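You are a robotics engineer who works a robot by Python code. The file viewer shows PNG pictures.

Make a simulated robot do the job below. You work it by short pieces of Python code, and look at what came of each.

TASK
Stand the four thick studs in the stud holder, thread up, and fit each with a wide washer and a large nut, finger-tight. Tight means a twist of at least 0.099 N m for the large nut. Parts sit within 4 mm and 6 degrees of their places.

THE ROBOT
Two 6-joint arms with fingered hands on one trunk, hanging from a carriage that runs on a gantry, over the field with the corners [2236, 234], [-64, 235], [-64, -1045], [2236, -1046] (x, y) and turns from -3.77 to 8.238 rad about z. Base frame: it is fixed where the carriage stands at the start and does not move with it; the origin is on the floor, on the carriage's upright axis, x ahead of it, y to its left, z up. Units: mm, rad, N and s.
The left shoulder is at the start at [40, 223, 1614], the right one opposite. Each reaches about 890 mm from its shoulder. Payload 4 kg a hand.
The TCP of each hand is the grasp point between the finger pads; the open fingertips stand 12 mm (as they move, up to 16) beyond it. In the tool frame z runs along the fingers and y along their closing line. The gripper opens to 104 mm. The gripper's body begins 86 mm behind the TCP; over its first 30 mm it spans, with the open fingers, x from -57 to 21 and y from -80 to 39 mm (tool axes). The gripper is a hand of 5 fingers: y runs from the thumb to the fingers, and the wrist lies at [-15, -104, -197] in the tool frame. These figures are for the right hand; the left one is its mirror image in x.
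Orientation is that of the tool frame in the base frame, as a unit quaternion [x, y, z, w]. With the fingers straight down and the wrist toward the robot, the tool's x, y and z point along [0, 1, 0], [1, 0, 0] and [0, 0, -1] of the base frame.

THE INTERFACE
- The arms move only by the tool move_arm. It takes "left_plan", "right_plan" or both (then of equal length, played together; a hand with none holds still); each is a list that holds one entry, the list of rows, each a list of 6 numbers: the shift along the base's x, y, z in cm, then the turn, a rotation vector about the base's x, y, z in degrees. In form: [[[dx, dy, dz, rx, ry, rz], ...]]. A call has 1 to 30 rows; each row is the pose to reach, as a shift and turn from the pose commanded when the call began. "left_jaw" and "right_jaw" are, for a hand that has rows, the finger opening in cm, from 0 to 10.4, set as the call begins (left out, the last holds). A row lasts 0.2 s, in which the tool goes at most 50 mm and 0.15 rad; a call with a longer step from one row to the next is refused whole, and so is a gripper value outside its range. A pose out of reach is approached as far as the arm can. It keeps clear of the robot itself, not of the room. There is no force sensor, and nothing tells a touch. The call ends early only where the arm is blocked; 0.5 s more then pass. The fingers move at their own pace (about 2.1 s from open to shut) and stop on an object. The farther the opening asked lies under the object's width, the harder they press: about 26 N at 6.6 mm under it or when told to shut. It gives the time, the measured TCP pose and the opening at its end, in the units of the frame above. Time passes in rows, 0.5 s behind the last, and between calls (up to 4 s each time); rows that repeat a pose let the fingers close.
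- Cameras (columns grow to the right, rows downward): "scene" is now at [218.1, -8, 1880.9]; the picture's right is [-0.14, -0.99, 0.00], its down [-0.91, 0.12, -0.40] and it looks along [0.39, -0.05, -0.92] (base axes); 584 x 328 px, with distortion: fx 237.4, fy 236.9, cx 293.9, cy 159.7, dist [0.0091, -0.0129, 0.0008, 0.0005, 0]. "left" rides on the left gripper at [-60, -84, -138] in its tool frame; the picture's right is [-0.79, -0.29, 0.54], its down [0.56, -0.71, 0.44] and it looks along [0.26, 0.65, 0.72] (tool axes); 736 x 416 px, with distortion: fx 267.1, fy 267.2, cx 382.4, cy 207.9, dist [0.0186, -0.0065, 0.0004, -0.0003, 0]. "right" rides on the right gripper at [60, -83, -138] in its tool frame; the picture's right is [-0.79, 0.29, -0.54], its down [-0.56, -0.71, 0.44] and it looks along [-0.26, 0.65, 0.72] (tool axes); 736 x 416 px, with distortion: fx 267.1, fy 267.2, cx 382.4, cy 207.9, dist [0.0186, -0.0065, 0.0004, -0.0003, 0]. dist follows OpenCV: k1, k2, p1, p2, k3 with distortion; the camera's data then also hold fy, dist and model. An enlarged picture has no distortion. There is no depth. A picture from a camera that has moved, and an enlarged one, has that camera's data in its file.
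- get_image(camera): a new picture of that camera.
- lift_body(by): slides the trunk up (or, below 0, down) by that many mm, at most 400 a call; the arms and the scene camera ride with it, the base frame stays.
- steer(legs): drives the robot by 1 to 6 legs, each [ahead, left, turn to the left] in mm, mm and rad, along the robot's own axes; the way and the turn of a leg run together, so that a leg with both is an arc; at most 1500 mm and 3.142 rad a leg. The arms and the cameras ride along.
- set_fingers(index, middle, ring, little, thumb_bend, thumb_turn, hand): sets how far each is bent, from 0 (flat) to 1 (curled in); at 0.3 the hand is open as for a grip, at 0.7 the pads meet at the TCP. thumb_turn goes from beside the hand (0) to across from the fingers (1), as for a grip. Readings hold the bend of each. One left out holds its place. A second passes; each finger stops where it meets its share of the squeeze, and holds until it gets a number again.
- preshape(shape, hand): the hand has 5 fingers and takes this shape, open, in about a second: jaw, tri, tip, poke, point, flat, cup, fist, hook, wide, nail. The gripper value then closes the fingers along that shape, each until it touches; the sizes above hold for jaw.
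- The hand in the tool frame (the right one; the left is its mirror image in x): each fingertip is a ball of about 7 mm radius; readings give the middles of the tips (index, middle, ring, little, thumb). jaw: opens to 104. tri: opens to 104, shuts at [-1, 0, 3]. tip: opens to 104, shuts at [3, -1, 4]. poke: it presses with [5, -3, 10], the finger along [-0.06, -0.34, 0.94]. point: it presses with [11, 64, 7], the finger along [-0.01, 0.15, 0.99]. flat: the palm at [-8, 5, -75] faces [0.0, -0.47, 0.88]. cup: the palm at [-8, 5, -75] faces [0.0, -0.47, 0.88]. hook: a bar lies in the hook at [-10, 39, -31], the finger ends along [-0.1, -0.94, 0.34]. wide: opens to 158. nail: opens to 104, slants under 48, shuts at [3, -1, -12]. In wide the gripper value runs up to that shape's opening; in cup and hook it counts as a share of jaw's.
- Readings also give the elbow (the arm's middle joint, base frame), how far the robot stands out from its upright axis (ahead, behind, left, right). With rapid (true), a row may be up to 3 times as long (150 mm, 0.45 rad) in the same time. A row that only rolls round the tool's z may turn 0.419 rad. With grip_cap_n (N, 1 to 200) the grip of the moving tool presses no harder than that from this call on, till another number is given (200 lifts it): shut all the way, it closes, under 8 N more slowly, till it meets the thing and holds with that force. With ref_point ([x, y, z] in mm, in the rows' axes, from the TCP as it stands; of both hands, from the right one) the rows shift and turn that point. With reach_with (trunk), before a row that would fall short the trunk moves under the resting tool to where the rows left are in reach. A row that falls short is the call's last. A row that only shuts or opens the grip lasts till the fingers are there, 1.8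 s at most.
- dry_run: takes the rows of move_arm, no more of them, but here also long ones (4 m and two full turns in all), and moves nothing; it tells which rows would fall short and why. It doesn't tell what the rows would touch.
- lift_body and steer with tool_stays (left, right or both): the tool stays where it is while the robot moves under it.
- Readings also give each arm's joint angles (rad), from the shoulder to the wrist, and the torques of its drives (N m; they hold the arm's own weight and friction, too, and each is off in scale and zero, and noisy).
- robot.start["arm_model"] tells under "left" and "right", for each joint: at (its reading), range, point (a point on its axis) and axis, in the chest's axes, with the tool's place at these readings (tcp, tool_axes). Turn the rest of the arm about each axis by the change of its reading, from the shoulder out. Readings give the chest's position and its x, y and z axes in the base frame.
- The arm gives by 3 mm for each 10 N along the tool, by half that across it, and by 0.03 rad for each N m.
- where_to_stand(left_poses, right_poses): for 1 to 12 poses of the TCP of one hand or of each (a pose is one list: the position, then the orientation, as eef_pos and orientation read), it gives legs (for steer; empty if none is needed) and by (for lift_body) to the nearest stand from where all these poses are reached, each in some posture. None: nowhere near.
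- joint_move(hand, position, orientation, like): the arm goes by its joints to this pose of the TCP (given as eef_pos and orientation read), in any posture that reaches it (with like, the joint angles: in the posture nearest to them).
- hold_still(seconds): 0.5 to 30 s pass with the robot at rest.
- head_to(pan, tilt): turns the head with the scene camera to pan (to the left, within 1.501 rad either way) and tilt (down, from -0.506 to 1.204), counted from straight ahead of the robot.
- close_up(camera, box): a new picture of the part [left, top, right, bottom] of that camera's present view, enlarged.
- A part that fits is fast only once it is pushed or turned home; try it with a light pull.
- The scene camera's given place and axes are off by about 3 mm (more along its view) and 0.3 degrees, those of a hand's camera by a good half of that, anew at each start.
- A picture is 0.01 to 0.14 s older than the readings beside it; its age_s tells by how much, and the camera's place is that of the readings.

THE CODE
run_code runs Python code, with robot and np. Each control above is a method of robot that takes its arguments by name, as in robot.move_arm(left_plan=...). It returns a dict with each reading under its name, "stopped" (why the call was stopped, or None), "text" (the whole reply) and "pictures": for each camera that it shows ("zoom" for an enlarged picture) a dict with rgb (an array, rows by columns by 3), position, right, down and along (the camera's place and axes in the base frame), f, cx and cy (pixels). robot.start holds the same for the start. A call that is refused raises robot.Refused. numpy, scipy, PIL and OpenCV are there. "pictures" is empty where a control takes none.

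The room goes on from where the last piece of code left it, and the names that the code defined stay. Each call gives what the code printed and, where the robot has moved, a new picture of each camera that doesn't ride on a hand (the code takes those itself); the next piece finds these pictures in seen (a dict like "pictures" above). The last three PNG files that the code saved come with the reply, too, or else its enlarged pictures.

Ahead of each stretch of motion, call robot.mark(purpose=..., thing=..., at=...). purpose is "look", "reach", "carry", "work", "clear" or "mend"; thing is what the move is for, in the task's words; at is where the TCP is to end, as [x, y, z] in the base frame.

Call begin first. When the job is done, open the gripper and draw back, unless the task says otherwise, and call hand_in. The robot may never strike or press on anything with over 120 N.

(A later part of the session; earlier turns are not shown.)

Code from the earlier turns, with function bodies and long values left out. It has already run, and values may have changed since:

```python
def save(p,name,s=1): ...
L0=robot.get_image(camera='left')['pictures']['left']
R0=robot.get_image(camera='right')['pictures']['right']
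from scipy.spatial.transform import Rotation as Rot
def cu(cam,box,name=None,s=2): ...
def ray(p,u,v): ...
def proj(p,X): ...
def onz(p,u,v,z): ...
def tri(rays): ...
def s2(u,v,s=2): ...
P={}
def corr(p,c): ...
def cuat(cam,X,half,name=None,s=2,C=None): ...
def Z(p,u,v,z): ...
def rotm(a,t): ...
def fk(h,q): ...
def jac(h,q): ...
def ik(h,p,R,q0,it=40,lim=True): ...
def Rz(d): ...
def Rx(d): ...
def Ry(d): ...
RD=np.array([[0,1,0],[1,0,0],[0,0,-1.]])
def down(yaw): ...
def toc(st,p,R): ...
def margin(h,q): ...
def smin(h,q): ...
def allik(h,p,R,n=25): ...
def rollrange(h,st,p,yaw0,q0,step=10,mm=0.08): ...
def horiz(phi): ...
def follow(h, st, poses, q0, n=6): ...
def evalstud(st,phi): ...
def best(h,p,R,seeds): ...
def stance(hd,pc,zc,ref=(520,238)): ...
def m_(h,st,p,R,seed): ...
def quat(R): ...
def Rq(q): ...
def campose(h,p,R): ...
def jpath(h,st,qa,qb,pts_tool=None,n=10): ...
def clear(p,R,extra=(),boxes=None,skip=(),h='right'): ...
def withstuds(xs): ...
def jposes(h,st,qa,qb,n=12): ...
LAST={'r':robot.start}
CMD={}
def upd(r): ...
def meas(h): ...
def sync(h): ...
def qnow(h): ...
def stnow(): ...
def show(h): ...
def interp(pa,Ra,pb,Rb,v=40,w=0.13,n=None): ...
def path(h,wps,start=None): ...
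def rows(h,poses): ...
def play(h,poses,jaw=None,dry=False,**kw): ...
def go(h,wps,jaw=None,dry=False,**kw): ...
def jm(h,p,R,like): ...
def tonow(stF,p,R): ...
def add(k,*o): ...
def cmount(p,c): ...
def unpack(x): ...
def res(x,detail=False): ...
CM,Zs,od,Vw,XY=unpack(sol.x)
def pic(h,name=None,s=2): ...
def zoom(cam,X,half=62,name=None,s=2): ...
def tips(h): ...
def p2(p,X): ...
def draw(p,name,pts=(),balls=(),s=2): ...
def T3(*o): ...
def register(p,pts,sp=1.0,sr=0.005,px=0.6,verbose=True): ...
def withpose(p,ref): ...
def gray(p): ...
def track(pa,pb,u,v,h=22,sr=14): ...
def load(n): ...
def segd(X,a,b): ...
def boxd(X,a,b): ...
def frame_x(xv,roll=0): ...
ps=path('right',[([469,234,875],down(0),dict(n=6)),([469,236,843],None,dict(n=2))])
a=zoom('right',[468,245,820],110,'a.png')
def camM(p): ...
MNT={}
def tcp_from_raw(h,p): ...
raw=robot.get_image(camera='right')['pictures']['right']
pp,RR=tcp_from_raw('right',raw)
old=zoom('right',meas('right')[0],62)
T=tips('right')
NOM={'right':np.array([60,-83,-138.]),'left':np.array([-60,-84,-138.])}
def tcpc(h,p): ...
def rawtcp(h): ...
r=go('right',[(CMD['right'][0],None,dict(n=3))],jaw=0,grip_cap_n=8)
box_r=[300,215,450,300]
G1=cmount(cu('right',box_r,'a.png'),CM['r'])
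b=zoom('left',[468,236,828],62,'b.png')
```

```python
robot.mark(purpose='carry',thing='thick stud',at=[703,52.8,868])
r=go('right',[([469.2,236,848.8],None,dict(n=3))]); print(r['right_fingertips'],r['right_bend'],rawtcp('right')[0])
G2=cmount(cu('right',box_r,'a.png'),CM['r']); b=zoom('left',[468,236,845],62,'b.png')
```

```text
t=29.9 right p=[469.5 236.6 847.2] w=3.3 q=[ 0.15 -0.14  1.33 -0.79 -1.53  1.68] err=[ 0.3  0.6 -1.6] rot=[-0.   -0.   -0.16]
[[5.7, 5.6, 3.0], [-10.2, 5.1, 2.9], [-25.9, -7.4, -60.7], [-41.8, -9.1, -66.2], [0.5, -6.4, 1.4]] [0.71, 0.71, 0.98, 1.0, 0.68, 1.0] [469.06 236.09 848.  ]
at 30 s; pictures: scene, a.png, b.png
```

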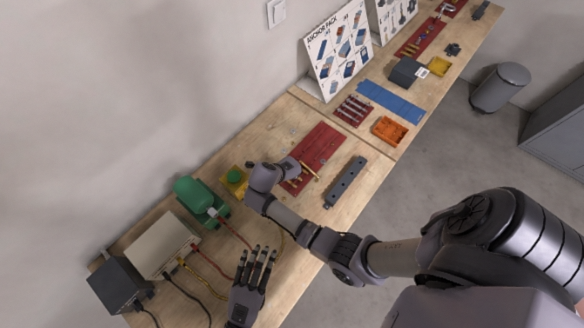

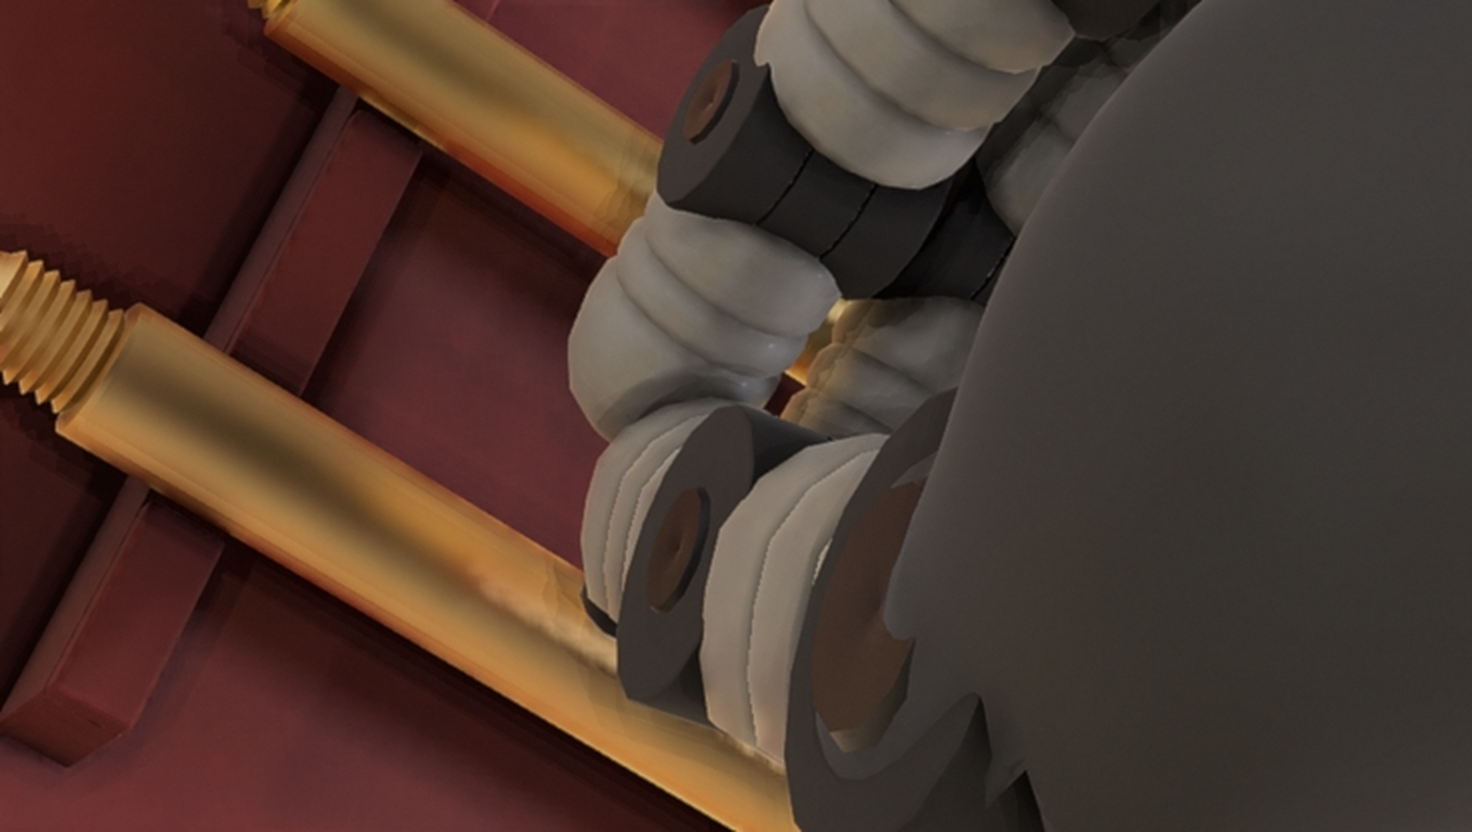

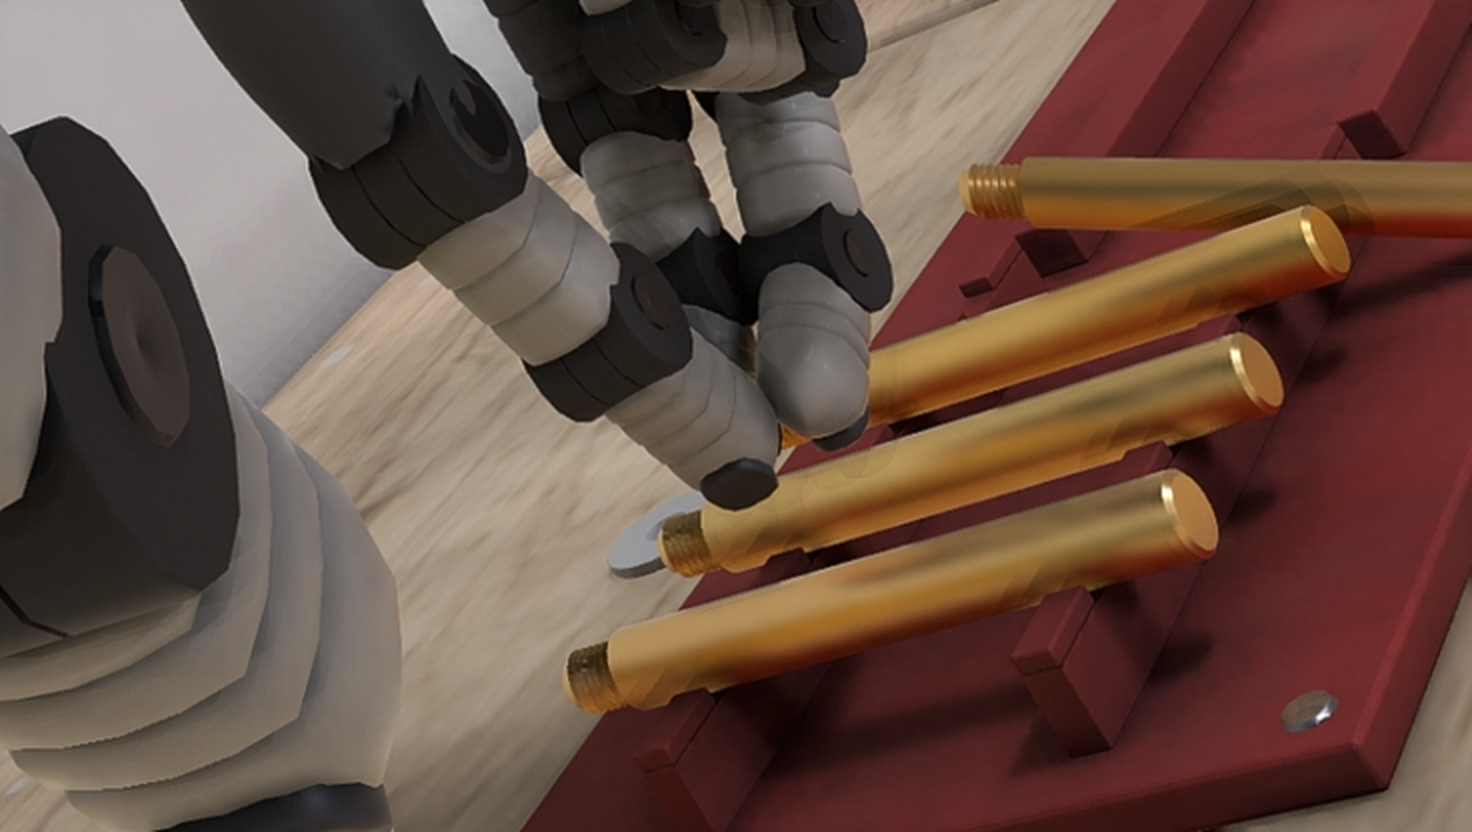

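```python
def totool(h,p):
    # picture re-expressed in the tool frame (nominal mount + fitted correction)
    q=dict(p); q['position']=NOM[h].copy(); M=MNT[h][1]; q['right'],q['down'],q['along']=M.T
    return cmount(q,CM[h[0]])
def onx(p,u,v,x):
    o,d=ray(p,*s2(u,v)); return o+d*(x-o[0])/d[0]
g=totool('right',G2)
print('index DIP',onx(g,712,100,14.5),onx(g,712,100,15.5),'thumb IP',onx(g,677,550,8),onx(g,677,550,9.5))
g1=totool('right',G1)
print('stud tip in G1',[onx(g1,97,117,x) for x in (45,46,47,48)])
for (u1,v1,u2,v2) in((283,140,192,263),):
    o,d1=ray(g1,*s2(u1,v1)); o,d2=ray(g1,*s2(u2,v2)); ang=np.arccos(d1@d2); D=5/np.sin(ang/2); dm=(d1+d2)/np.linalg.norm(d1+d2); print('shoulder centre',o+dm*D,D)
b=zoom('left',[468,236,845],62); T=np.array([rawtcp('right')[0]+RD@np.array(t) for t in LAST['r']['right_fingertips']])
draw(b,'b.png',list(T)+[P['S1b'],P['S1t'],P['S3b'],P['rivN'],P['pNR']],[(t,7) for t in T])
```

```text
index DIP [14.5  17.13 -8.46] [ 15.5   14.9  -11.34] thumb IP [  8.   -14.35 -13.57] [  9.5  -16.35 -17.18]
stud tip in G1 [array([45.  ,  5.04, 13.52]), array([46.  , -1.1 ,  2.98]), array([47.  , -7.23, -7.57]), array([ 48.  , -13.37, -18.11])]
shoulder centre [33.86  7.36 17.02] 180.28493343175296
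at 30 s; pictures: b.png
```

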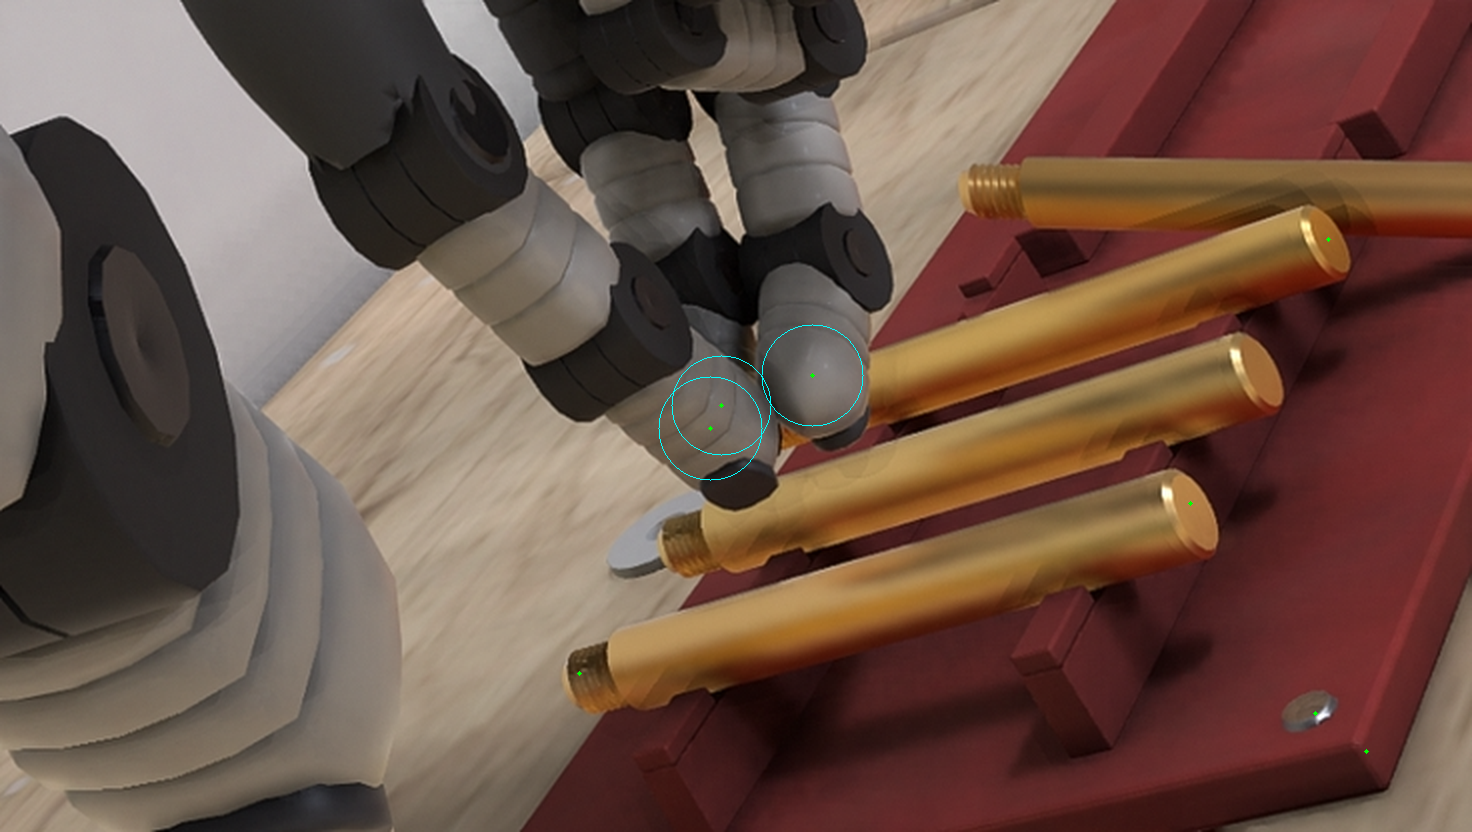

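```python
robot.mark(purpose='mend',thing='thick stud',at=[469,233,815])
r=upd(robot.preshape(shape='nail',hand='right')); print(r['right_fingertips'],r['right_bend'])
r=go('right',[([469.2,233,848.8],None,dict(n=1))]*1+[([469.2,233,848.8],None,dict(n=1))],jaw=19); print(r['right_fingertips'],r['right_bend'],rawtcp('right')[0])
G3=cmount(cu('right',box_r,'a.png'),CM['r'])
b=zoom('left',[468,236,850],62); T=np.array([rawtcp('right')[0]+RD@np.array(t) for t in LAST['r']['right_fingertips']])
draw(b,'b.png',list(T)+[P['S1b'],P['S1t'],P['S3b'],P['rivN'],P['pNR']],[(t,7) for t in T])
```

```text
[[9.1, 53.3, 5.3], [-10.5, -5.4, -45.9], [-25.5, -7.4, -54.9], [-43.0, -9.8, -62.7], [-0.3, -56.1, 2.6]] [0.33, 0.92, 0.95, 0.96, 0.34, 0.98]
t=32.0 right p=[469.7 234.  846.6] w=66.1 q=[ 0.14 -0.14  1.34 -0.79 -1.53  1.67] err=[ 0.5  1.  -2.2] rot=[-0.   -0.   -0.16]
[[8.3, 37.5, 0.1], [-9.7, -4.3, -46.8], [-25.5, -7.4, -54.9], [-43.0, -9.8, -62.7], [-0.6, -40.5, -0.4]] [0.49, 0.93, 0.95, 0.96, 0.4, 0.99] [469.24 233.15 847.69]
at 33 s; pictures: scene, a.png, b.png
```

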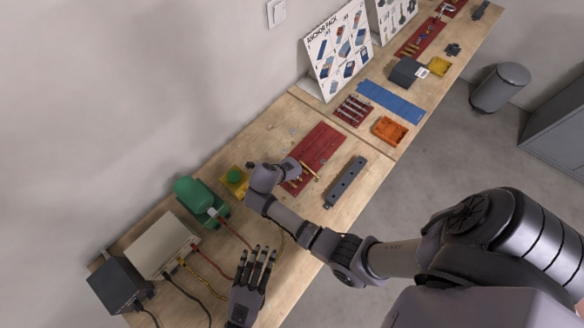

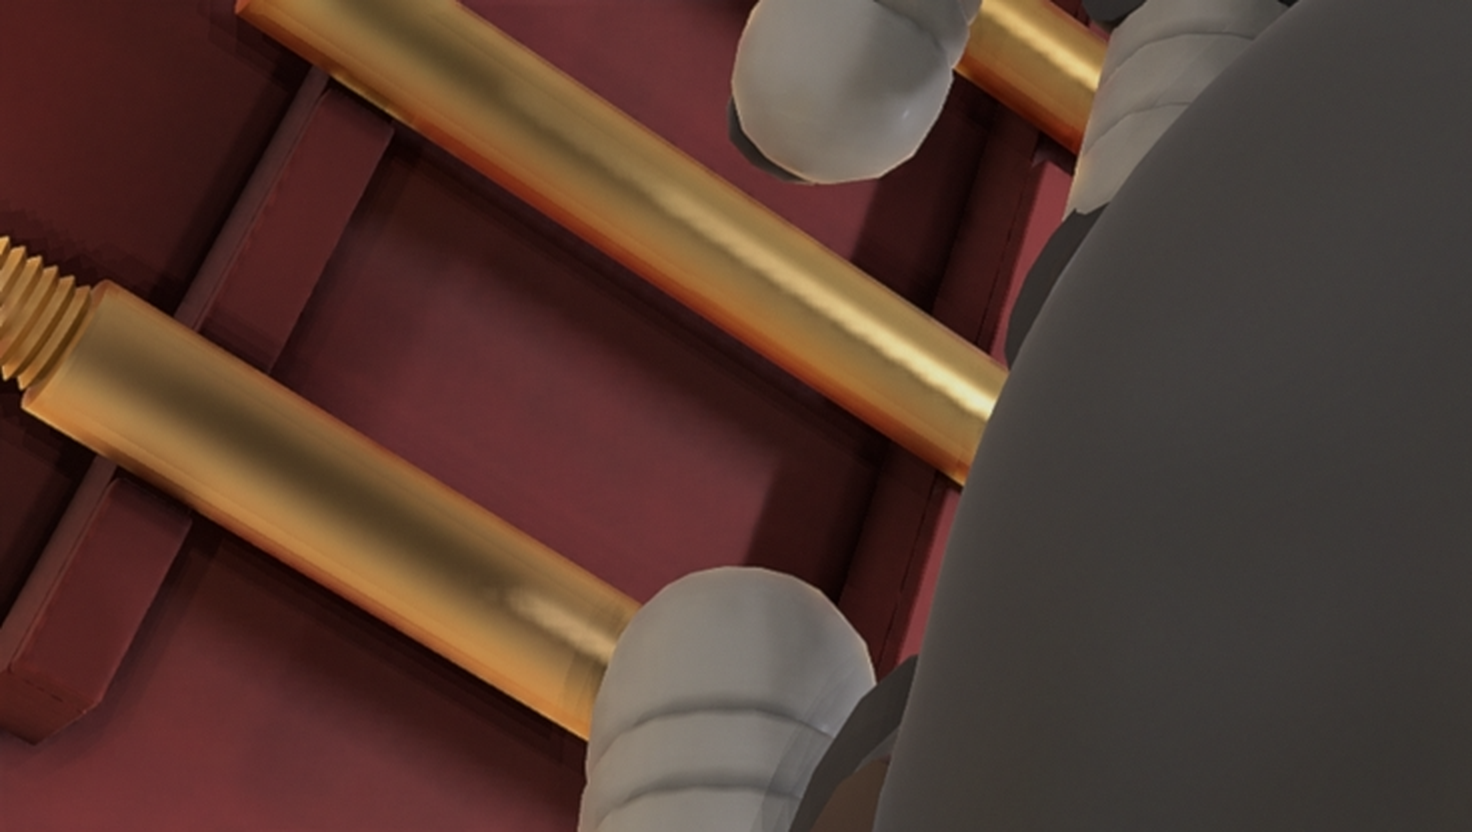

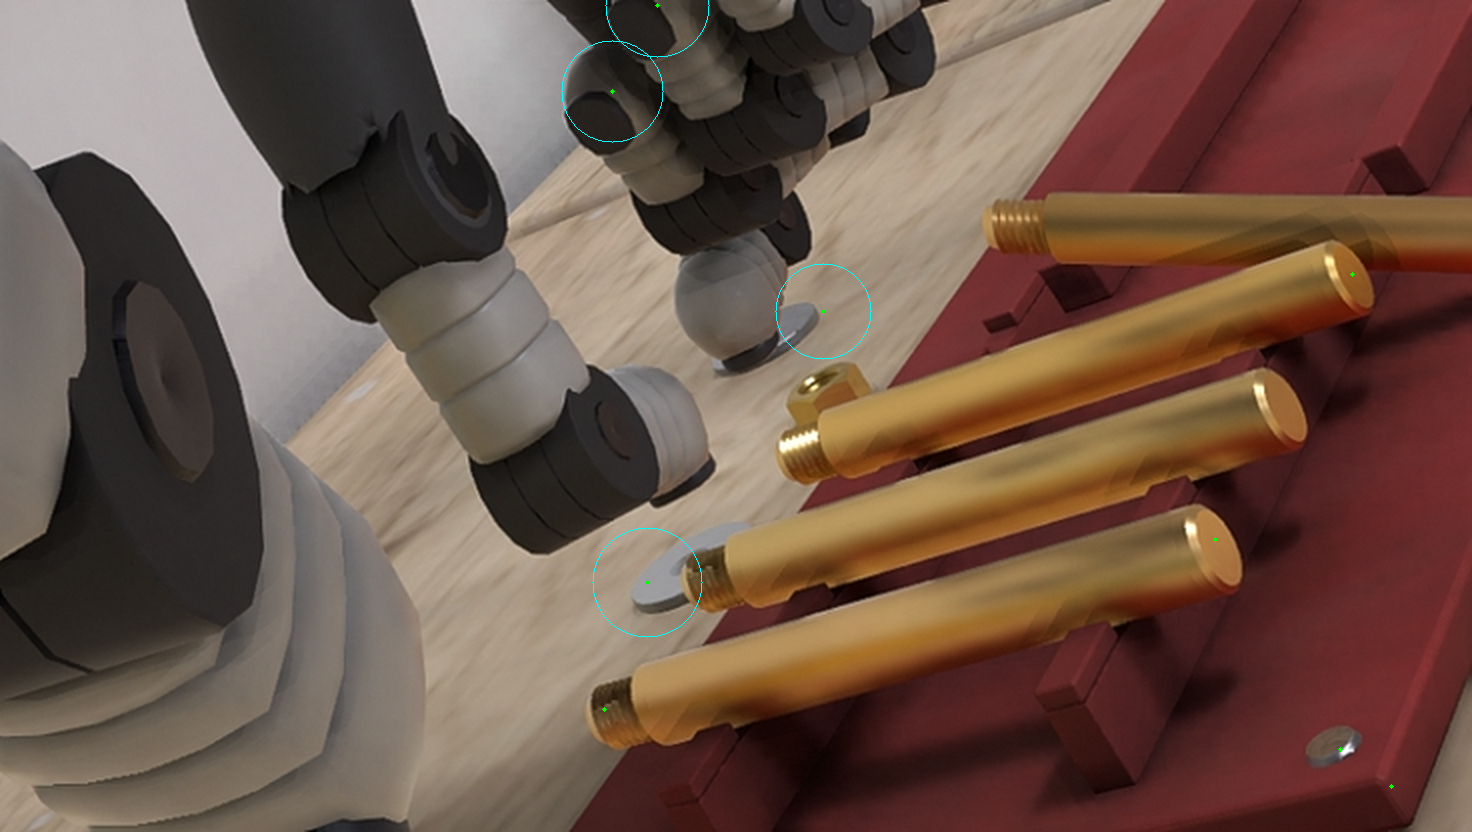

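```python
r=robot.dry_run(right_plan=[[[0,0,0,0,0,0]]]); print(r['text'],r.keys())
G4=cmount(cu('right',[280,150,480,400],'a.png'),CM['r']); Sg=zoom('scene',[470,233,850],49,'c.png')
```

```text
every row is in reach
right fingertips at the last pose, as now bent (base frame): [[485.0, 241.0, 860.0], [465.0, 224.0, 895.0], [462.0, 208.0, 903.0], [459.0, 192.0, 910.0], [448.0, 234.0, 861.0]] dict_keys(['stopped', 'text', 'every row is in reach', 'right fingertips at the last pose, as now bent (base frame)', 'pictures'])
at 33 s; pictures: scene, a.png, c.png
```

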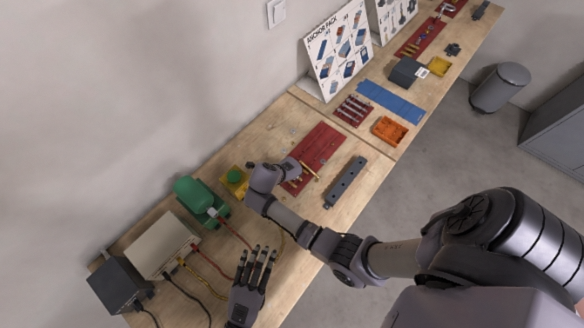

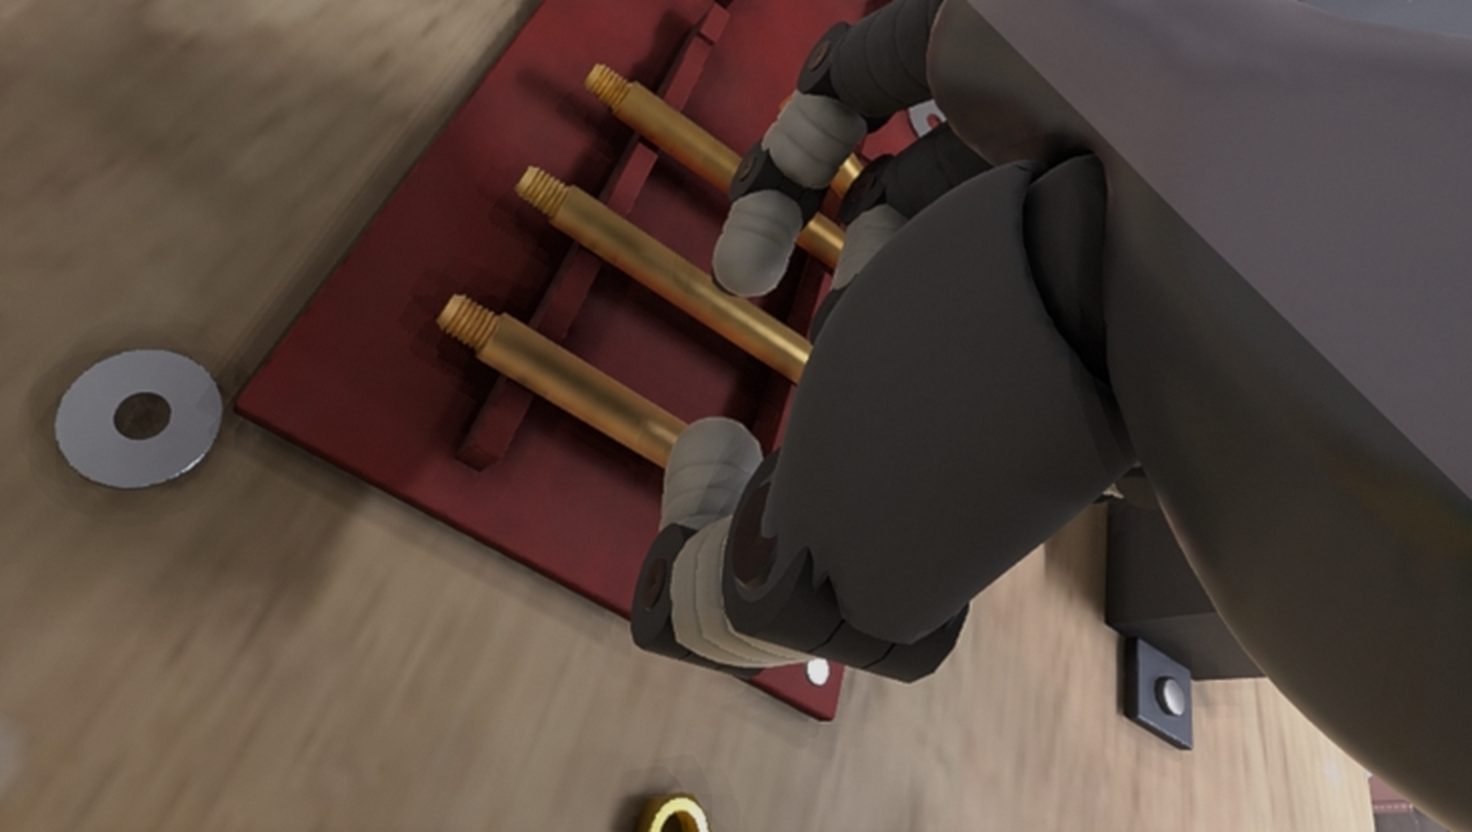

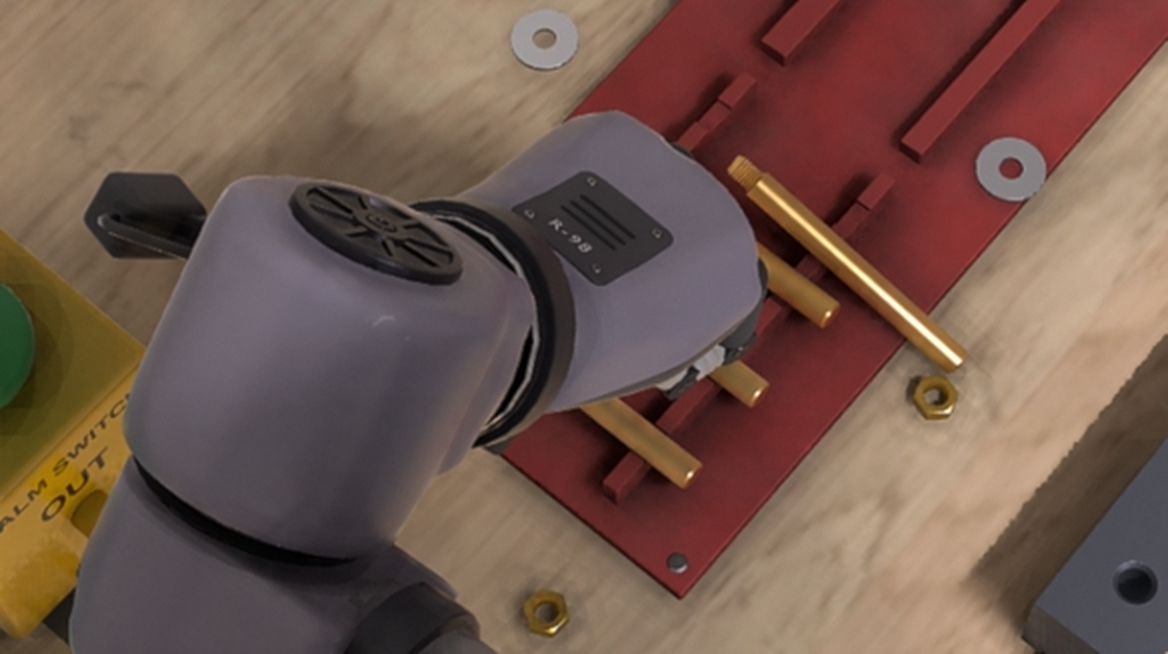

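```python
G5=cmount(cu('right',[245,215,395,335],'a.png'),CM['r'])
G6=cmount(cu('right',[360,300,500,400],'b.png'),CM['r'])
print(p2(G5,[P['W1'],P['pNL']]),p2(G6,[P['rivN'],P['pNR'],P['N1']]))
print(p2(G4,[P['W1'],P['pNL'],P['rivN'],P['pNR'],P['S3t'],P['N1']]))
```

```text
[[-96.45 412.2 ]
 [105.1  391.12]] [[505.17 419.8 ]
 [542.58 551.28]
 [157.4  843.78]]
[[135.27 416.08]
 [232.29 405.93]
 [810.88 668.09]
 [825.77 720.42]
 [587.27  74.13]
 [672.45 836.86]]
at 33 s; pictures: a.png, b.png
```

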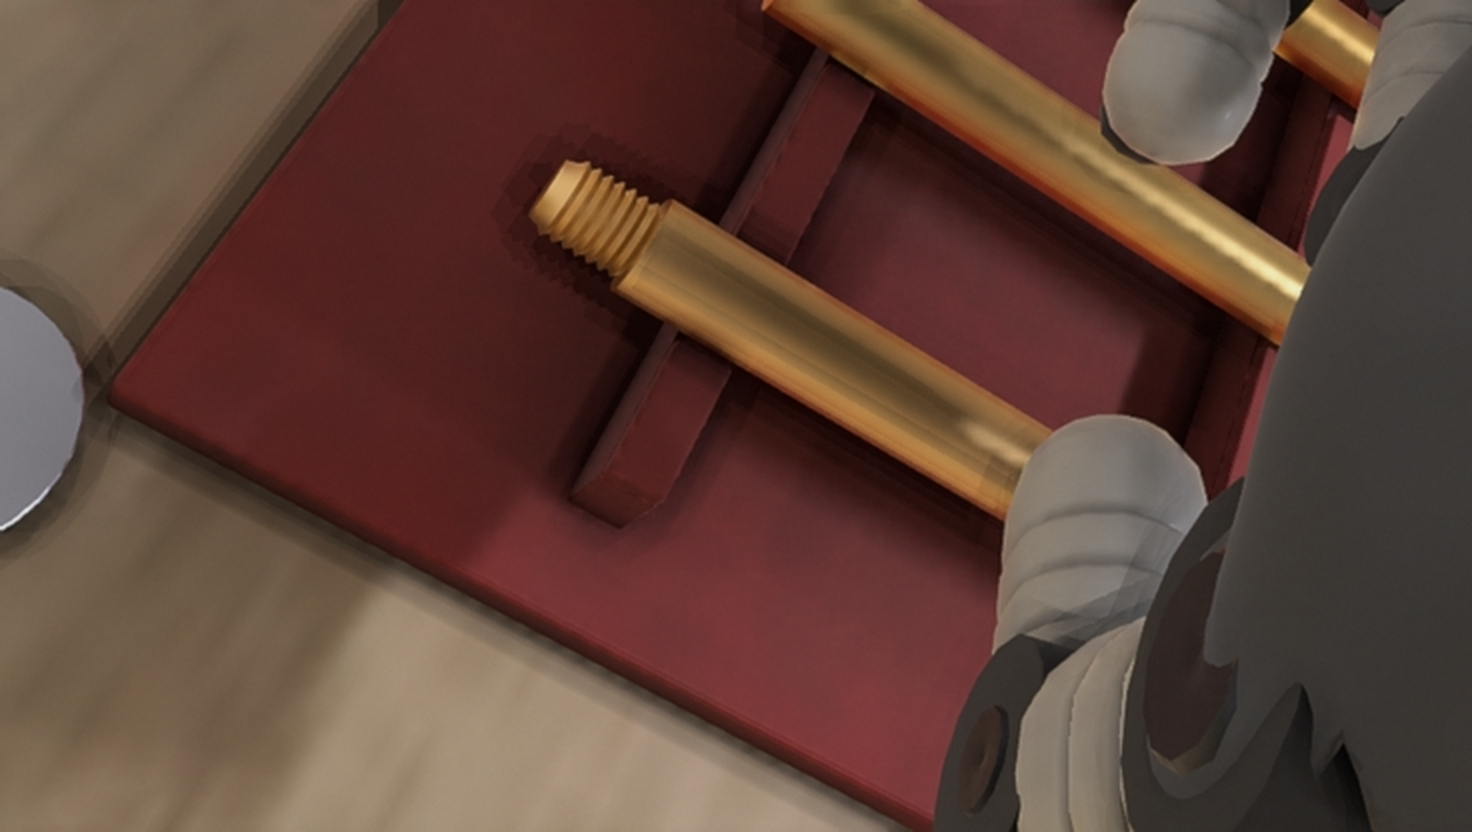

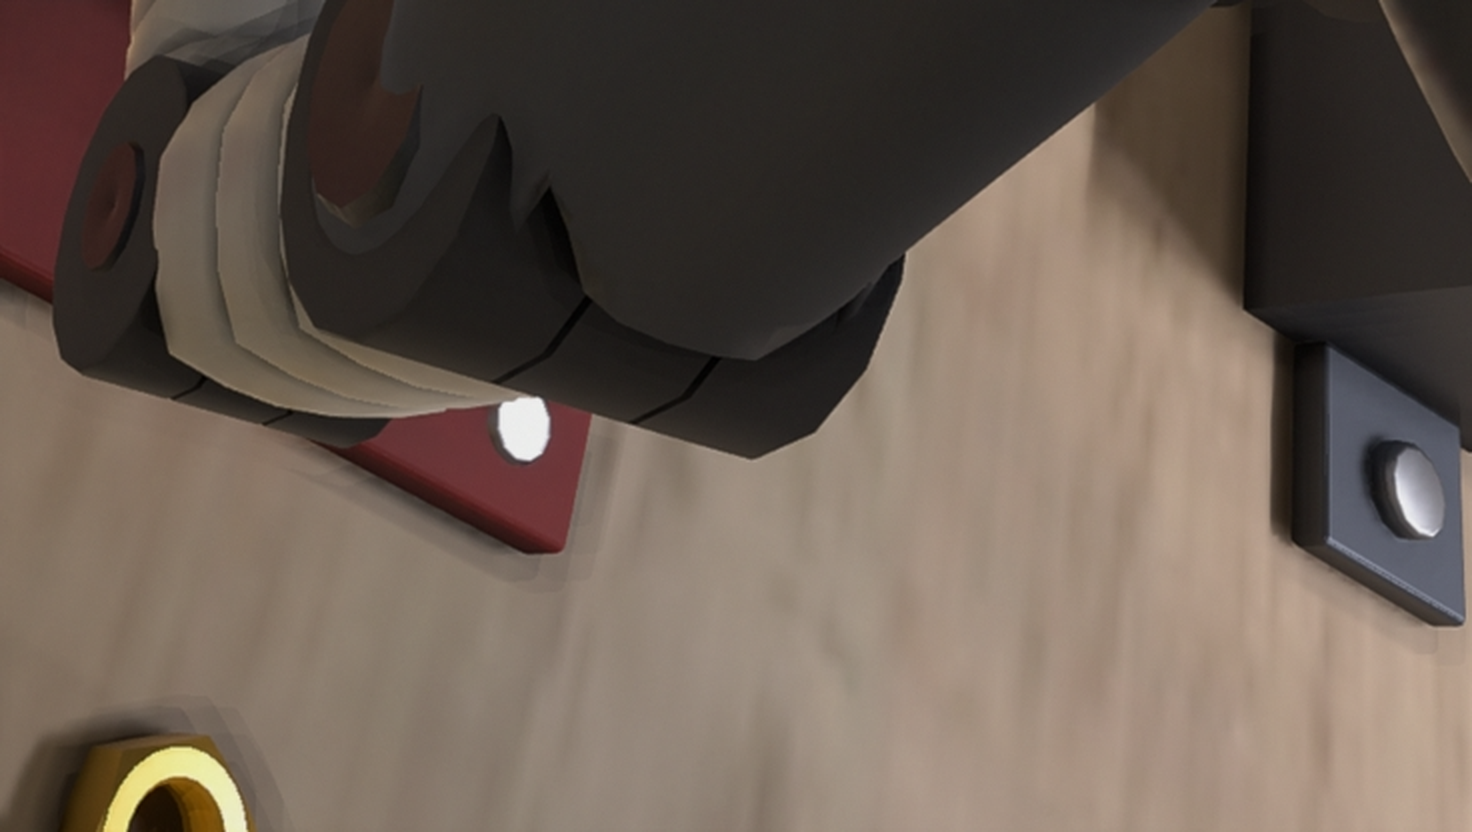

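```python
G4r=register(G4,dict(W1=(141,416),rivN=(818,671),pNL=(236,404),pNR=(833,719)),sp=1.5,sr=0.001)
G5r=withpose(G5,G4r)
pts={}
for (u,v,z),uv in(((612,470,817.5),(174,597)),((678,340,817.5),(285,390)),((571,496,803.3),(116,630)),((620,527,803.3),(196,680)),((729,372,817.5),(360,436)),((873,95,817.5),(557,33)),((664,500,817.5),(266,636))):
    X=Z(G5r,u,v,z); print(X); pts[tuple(X)]=uv
G1r=register(G1,pts,sp=2,sr=0.001)
d=G1r['position']-G1['position']; print('true TCP in attempt 2',np.array([469.47,236.45,826.87])+d)
print('S1 tip then',Z(G1r,97,117,820),'now',Z(G5r,549,189,820),'S1 axis now',Z(G5r,640,245,820),Z(G5r,1025,478,820),'S2 now',Z(G5r,1293,305,820),Z(G4r,526,179,820),'S3',Z(G4r,593,75,820))
```

```text
reg [-0.08  0.66 -1.56  0.01  0.   -0.  ] res px [-0.5 -0.4 -0.2 -1.2  0.7  0.5 -0.1  1.1]
[447.24 263.61 817.5 ]
[460.79 263.99 817.5 ]
[448.37 263.39 803.3 ]
[448.05 257.83 803.3 ]
[460.61 258.28 817.5 ]
[495.28 258.2  817.5 ]
[447.17 258.18 817.5 ]
reg [-0.41 -0.24 -2.32  0.07  0.09  0.03] res px [ 6.9 -4.4 -2.1  1.  -0.9  1.6 -3.8  0.7 -1.   3.   0.1 -1.5  0.4 -0.3]
true TCP in attempt 2 [469.06 236.21 824.55]
S1 tip then [468.68 282.28 820.  ] now [465.93 281.63 820.  ] S1 axis now [465.8  271.84 820.  ] [465.55 227.29 820.  ] S2 now [500.65 203.89 820.  ] [501.24 282.12 820.  ] S3 [537.66 282.05 820.  ]
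at 33 s; pictures: none, as the robot has not moved
```

```python
r=upd(robot.preshape(shape='tri',hand='right'))
r=go('right',[([466.7,232,842],None,dict(n=8))],jaw=16); print(r['right_fingertips'])
r=go('right',[([466.7,232,822.3],None,dict(n=3))]); print(r['right_fingertips'])
r=go('right',[(CMD['right'][0],None,dict(n=3))],jaw=0,grip_cap_n=4); print(r['right_fingertips'],r['right_bend'],rawtcp('right')[0])
box_r=[280,205,440,296]
G1=cmount(cu('right',box_r,'a.png'),CM['r']); b=zoom('left',[468,236,828],62,'b.png')
```

```text
t=38.0 right p=[466.9 232.4 841.6] w=17.0 q=[ 0.14 -0.15  1.32 -0.79 -1.52  1.69] err=[ 0.2  0.4 -0.4] rot=[-0.   -0.   -0.16]
[[6.8, 15.3, 3.4], [-10.7, 15.1, 3.4], [-25.9, -7.7, -54.3], [-42.2, -10.2, -61.9], [-0.6, -15.9, 3.8]]
t=39.1 right p=[467.7 233.6 825.7] w=17.0 q=[ 0.14 -0.14  1.25 -0.8  -1.48  1.73] err=[1.  1.6 3.4] rot=[ 0.24 -0.57 -0.16]
[[6.8, 15.3, 3.4], [-10.0, 13.5, 3.5], [-25.9, -7.7, -54.3], [-42.2, -10.2, -61.9], [-0.6, -15.9, 3.8]]
t=40.6 right p=[465.8 232.7 822.1] w=5.1 q=[ 0.14 -0.14  1.25 -0.79 -1.47  1.74] err=[-0.9  0.7 -0.2] rot=[ 0.08  0.08 -0.  ]
[[6.3, 10.5, 4.1], [-10.5, 9.5, 4.7], [-26.8, -6.3, -60.5], [-42.3, -9.6, -65.8], [0.0, -9.4, 3.5]] [0.68, 0.69, 0.98, 0.99, 0.68, 1.0] [466.87 233.09 821.03]
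at 41 s; pictures: scene, a.png, b.png
```

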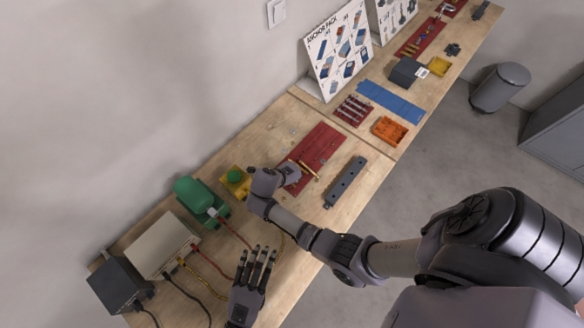

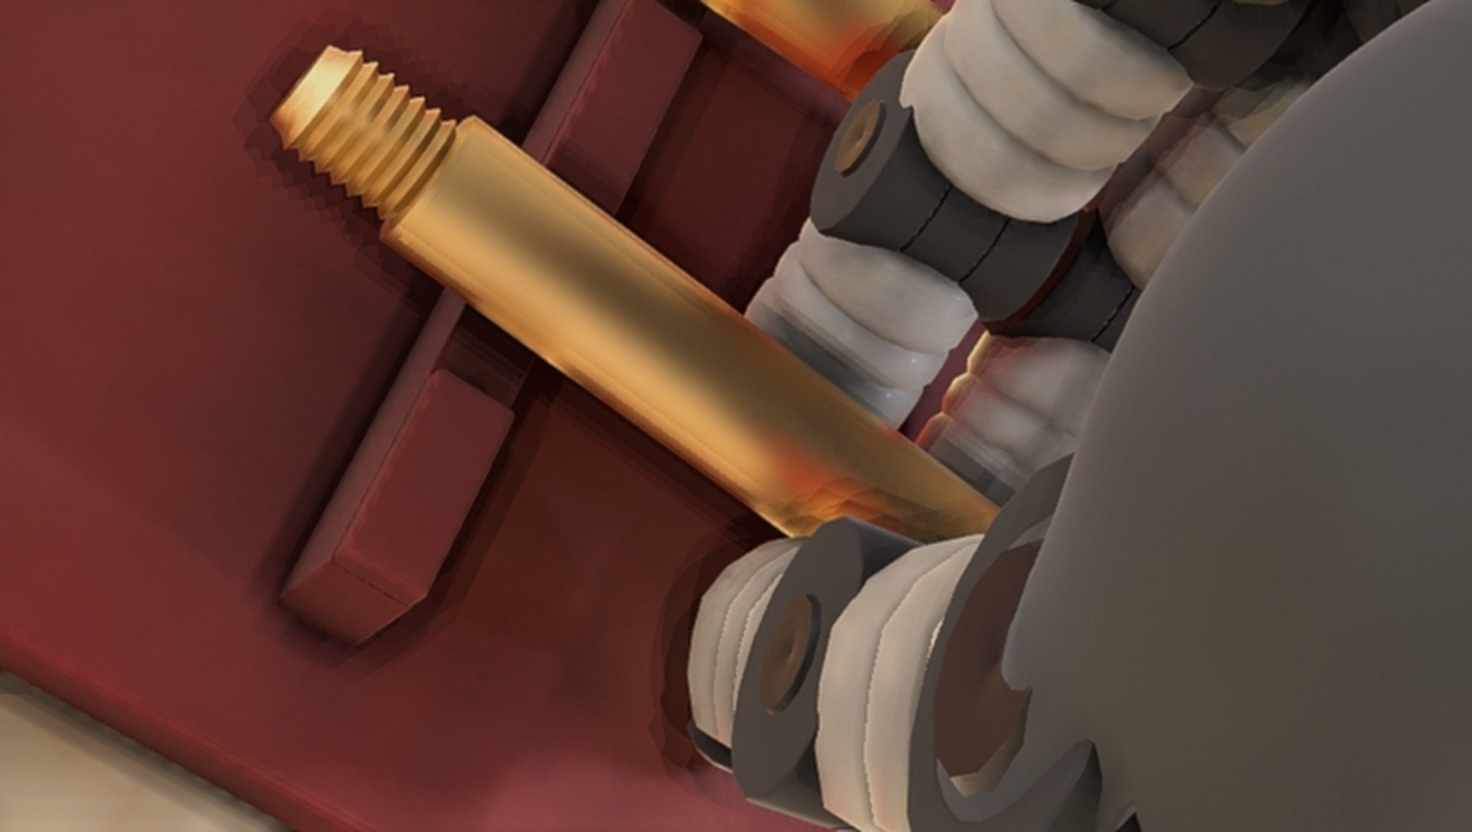

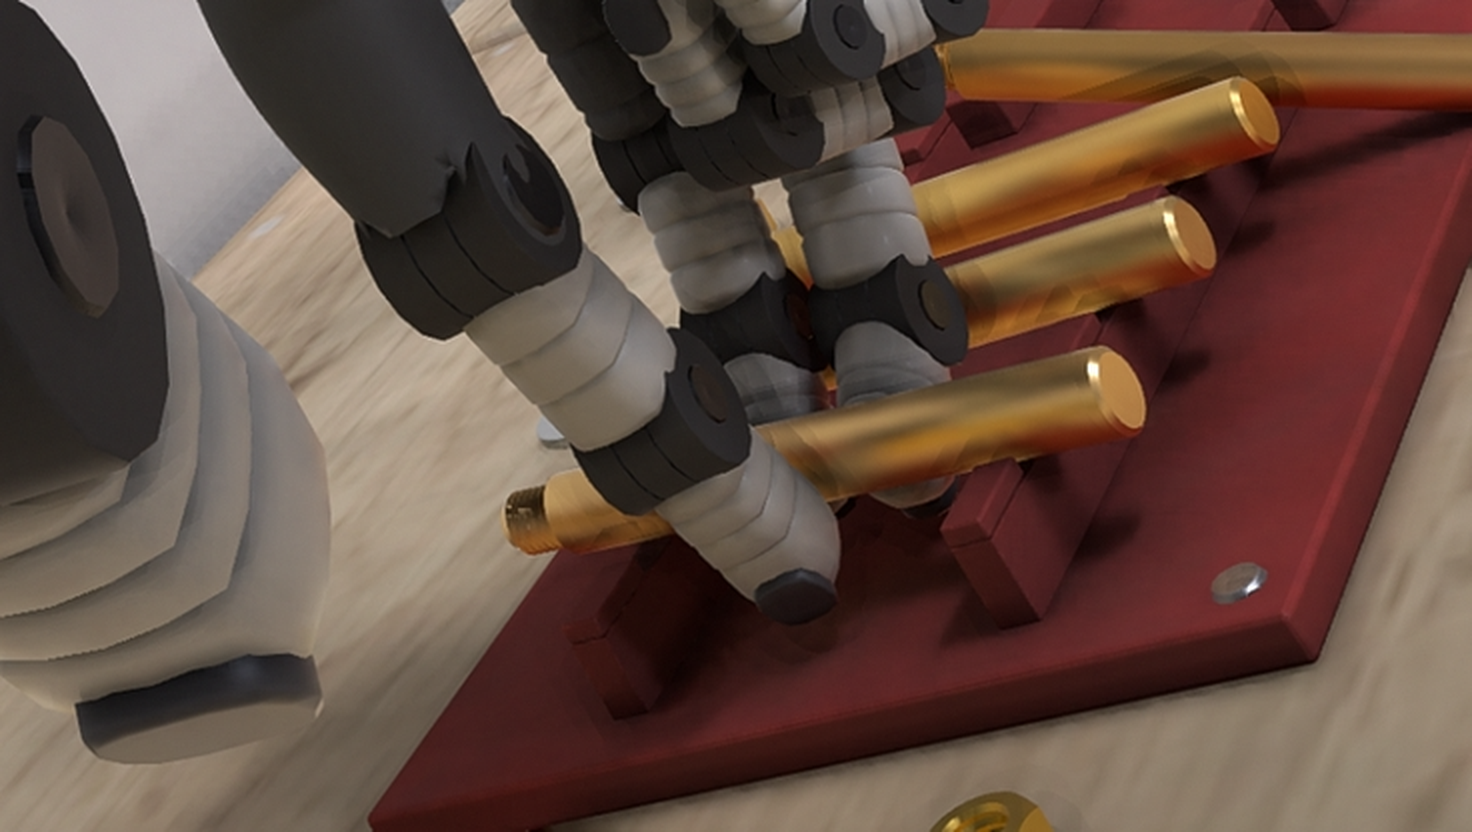

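```python
r=go('right',[([466.0,232,838.3],None,dict(n=2))]); print(r['right_fingertips'],r['right_bend'],rawtcp('right')[0])
G2=cmount(cu('right',box_r,'a.png'),CM['r']); b=zoom('left',[468,236,828],62,'b.png')
```

```text
t=41.5 right p=[465.6 232.  838. ] w=4.7 q=[ 0.14 -0.15  1.31 -0.8  -1.51  1.7 ] err=[-0.4  0.  -0.3] rot=[ 0.08  0.08 -0.  ]
[[5.8, 9.9, 2.5], [-10.1, 7.6, 4.2], [-27.1, -5.8, -62.4], [-41.8, -8.6, -67.2], [0.0, -9.4, 3.5]] [0.69, 0.69, 1.0, 1.0, 0.68, 1.0] [465.61 231.28 837.03]
at 41 s; pictures: scene, a.png, b.png
```

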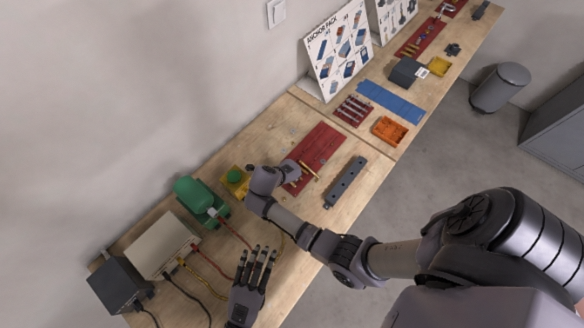

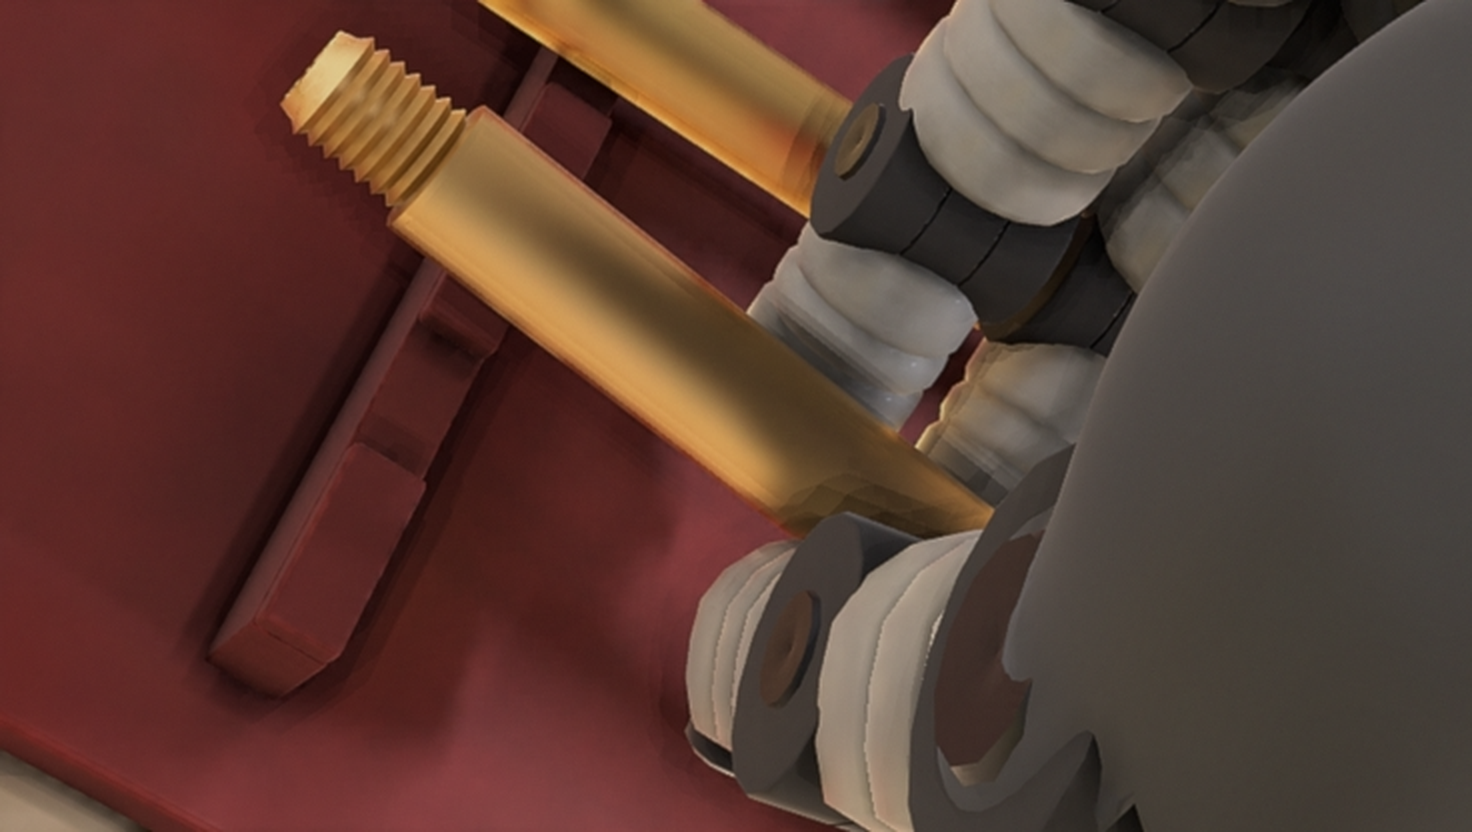

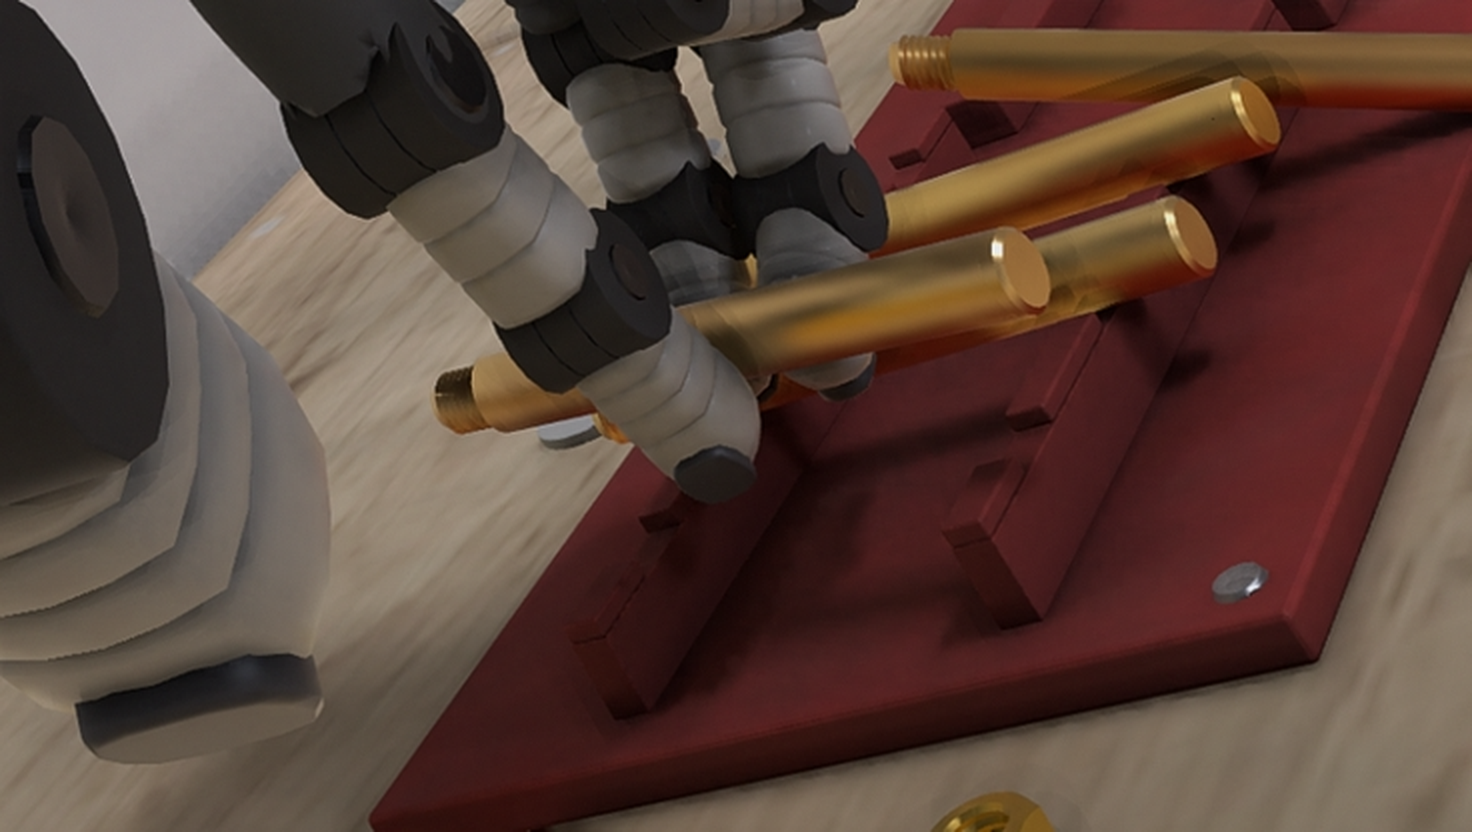

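```python
r=upd(robot.hold_still(seconds=1.5)); show('right'); print(r['right_fingertips'],r['right_bend'],rawtcp('right')[0])
G3=cmount(cu('right',box_r,'a.png'),CM['r']); b=zoom('left',[468,236,828],62,'b.png')
```

```text
t=43.0 right p=[465.5 231.9 837.8] w=4.7 q=[ 0.14 -0.15  1.31 -0.8  -1.51  1.7 ] err=[-0.5 -0.1 -0.5] rot=[ 0.08  0.08 -0.  ]
[[5.8, 9.9, 2.5], [-10.1, 7.6, 4.2], [-27.1, -5.8, -62.4], [-41.8, -8.6, -67.2], [0.0, -9.4, 3.5]] [0.69, 0.69, 1.0, 1.0, 0.68, 1.0] [465.54 231.25 836.76]
at 43 s; pictures: scene, a.png, b.png
```

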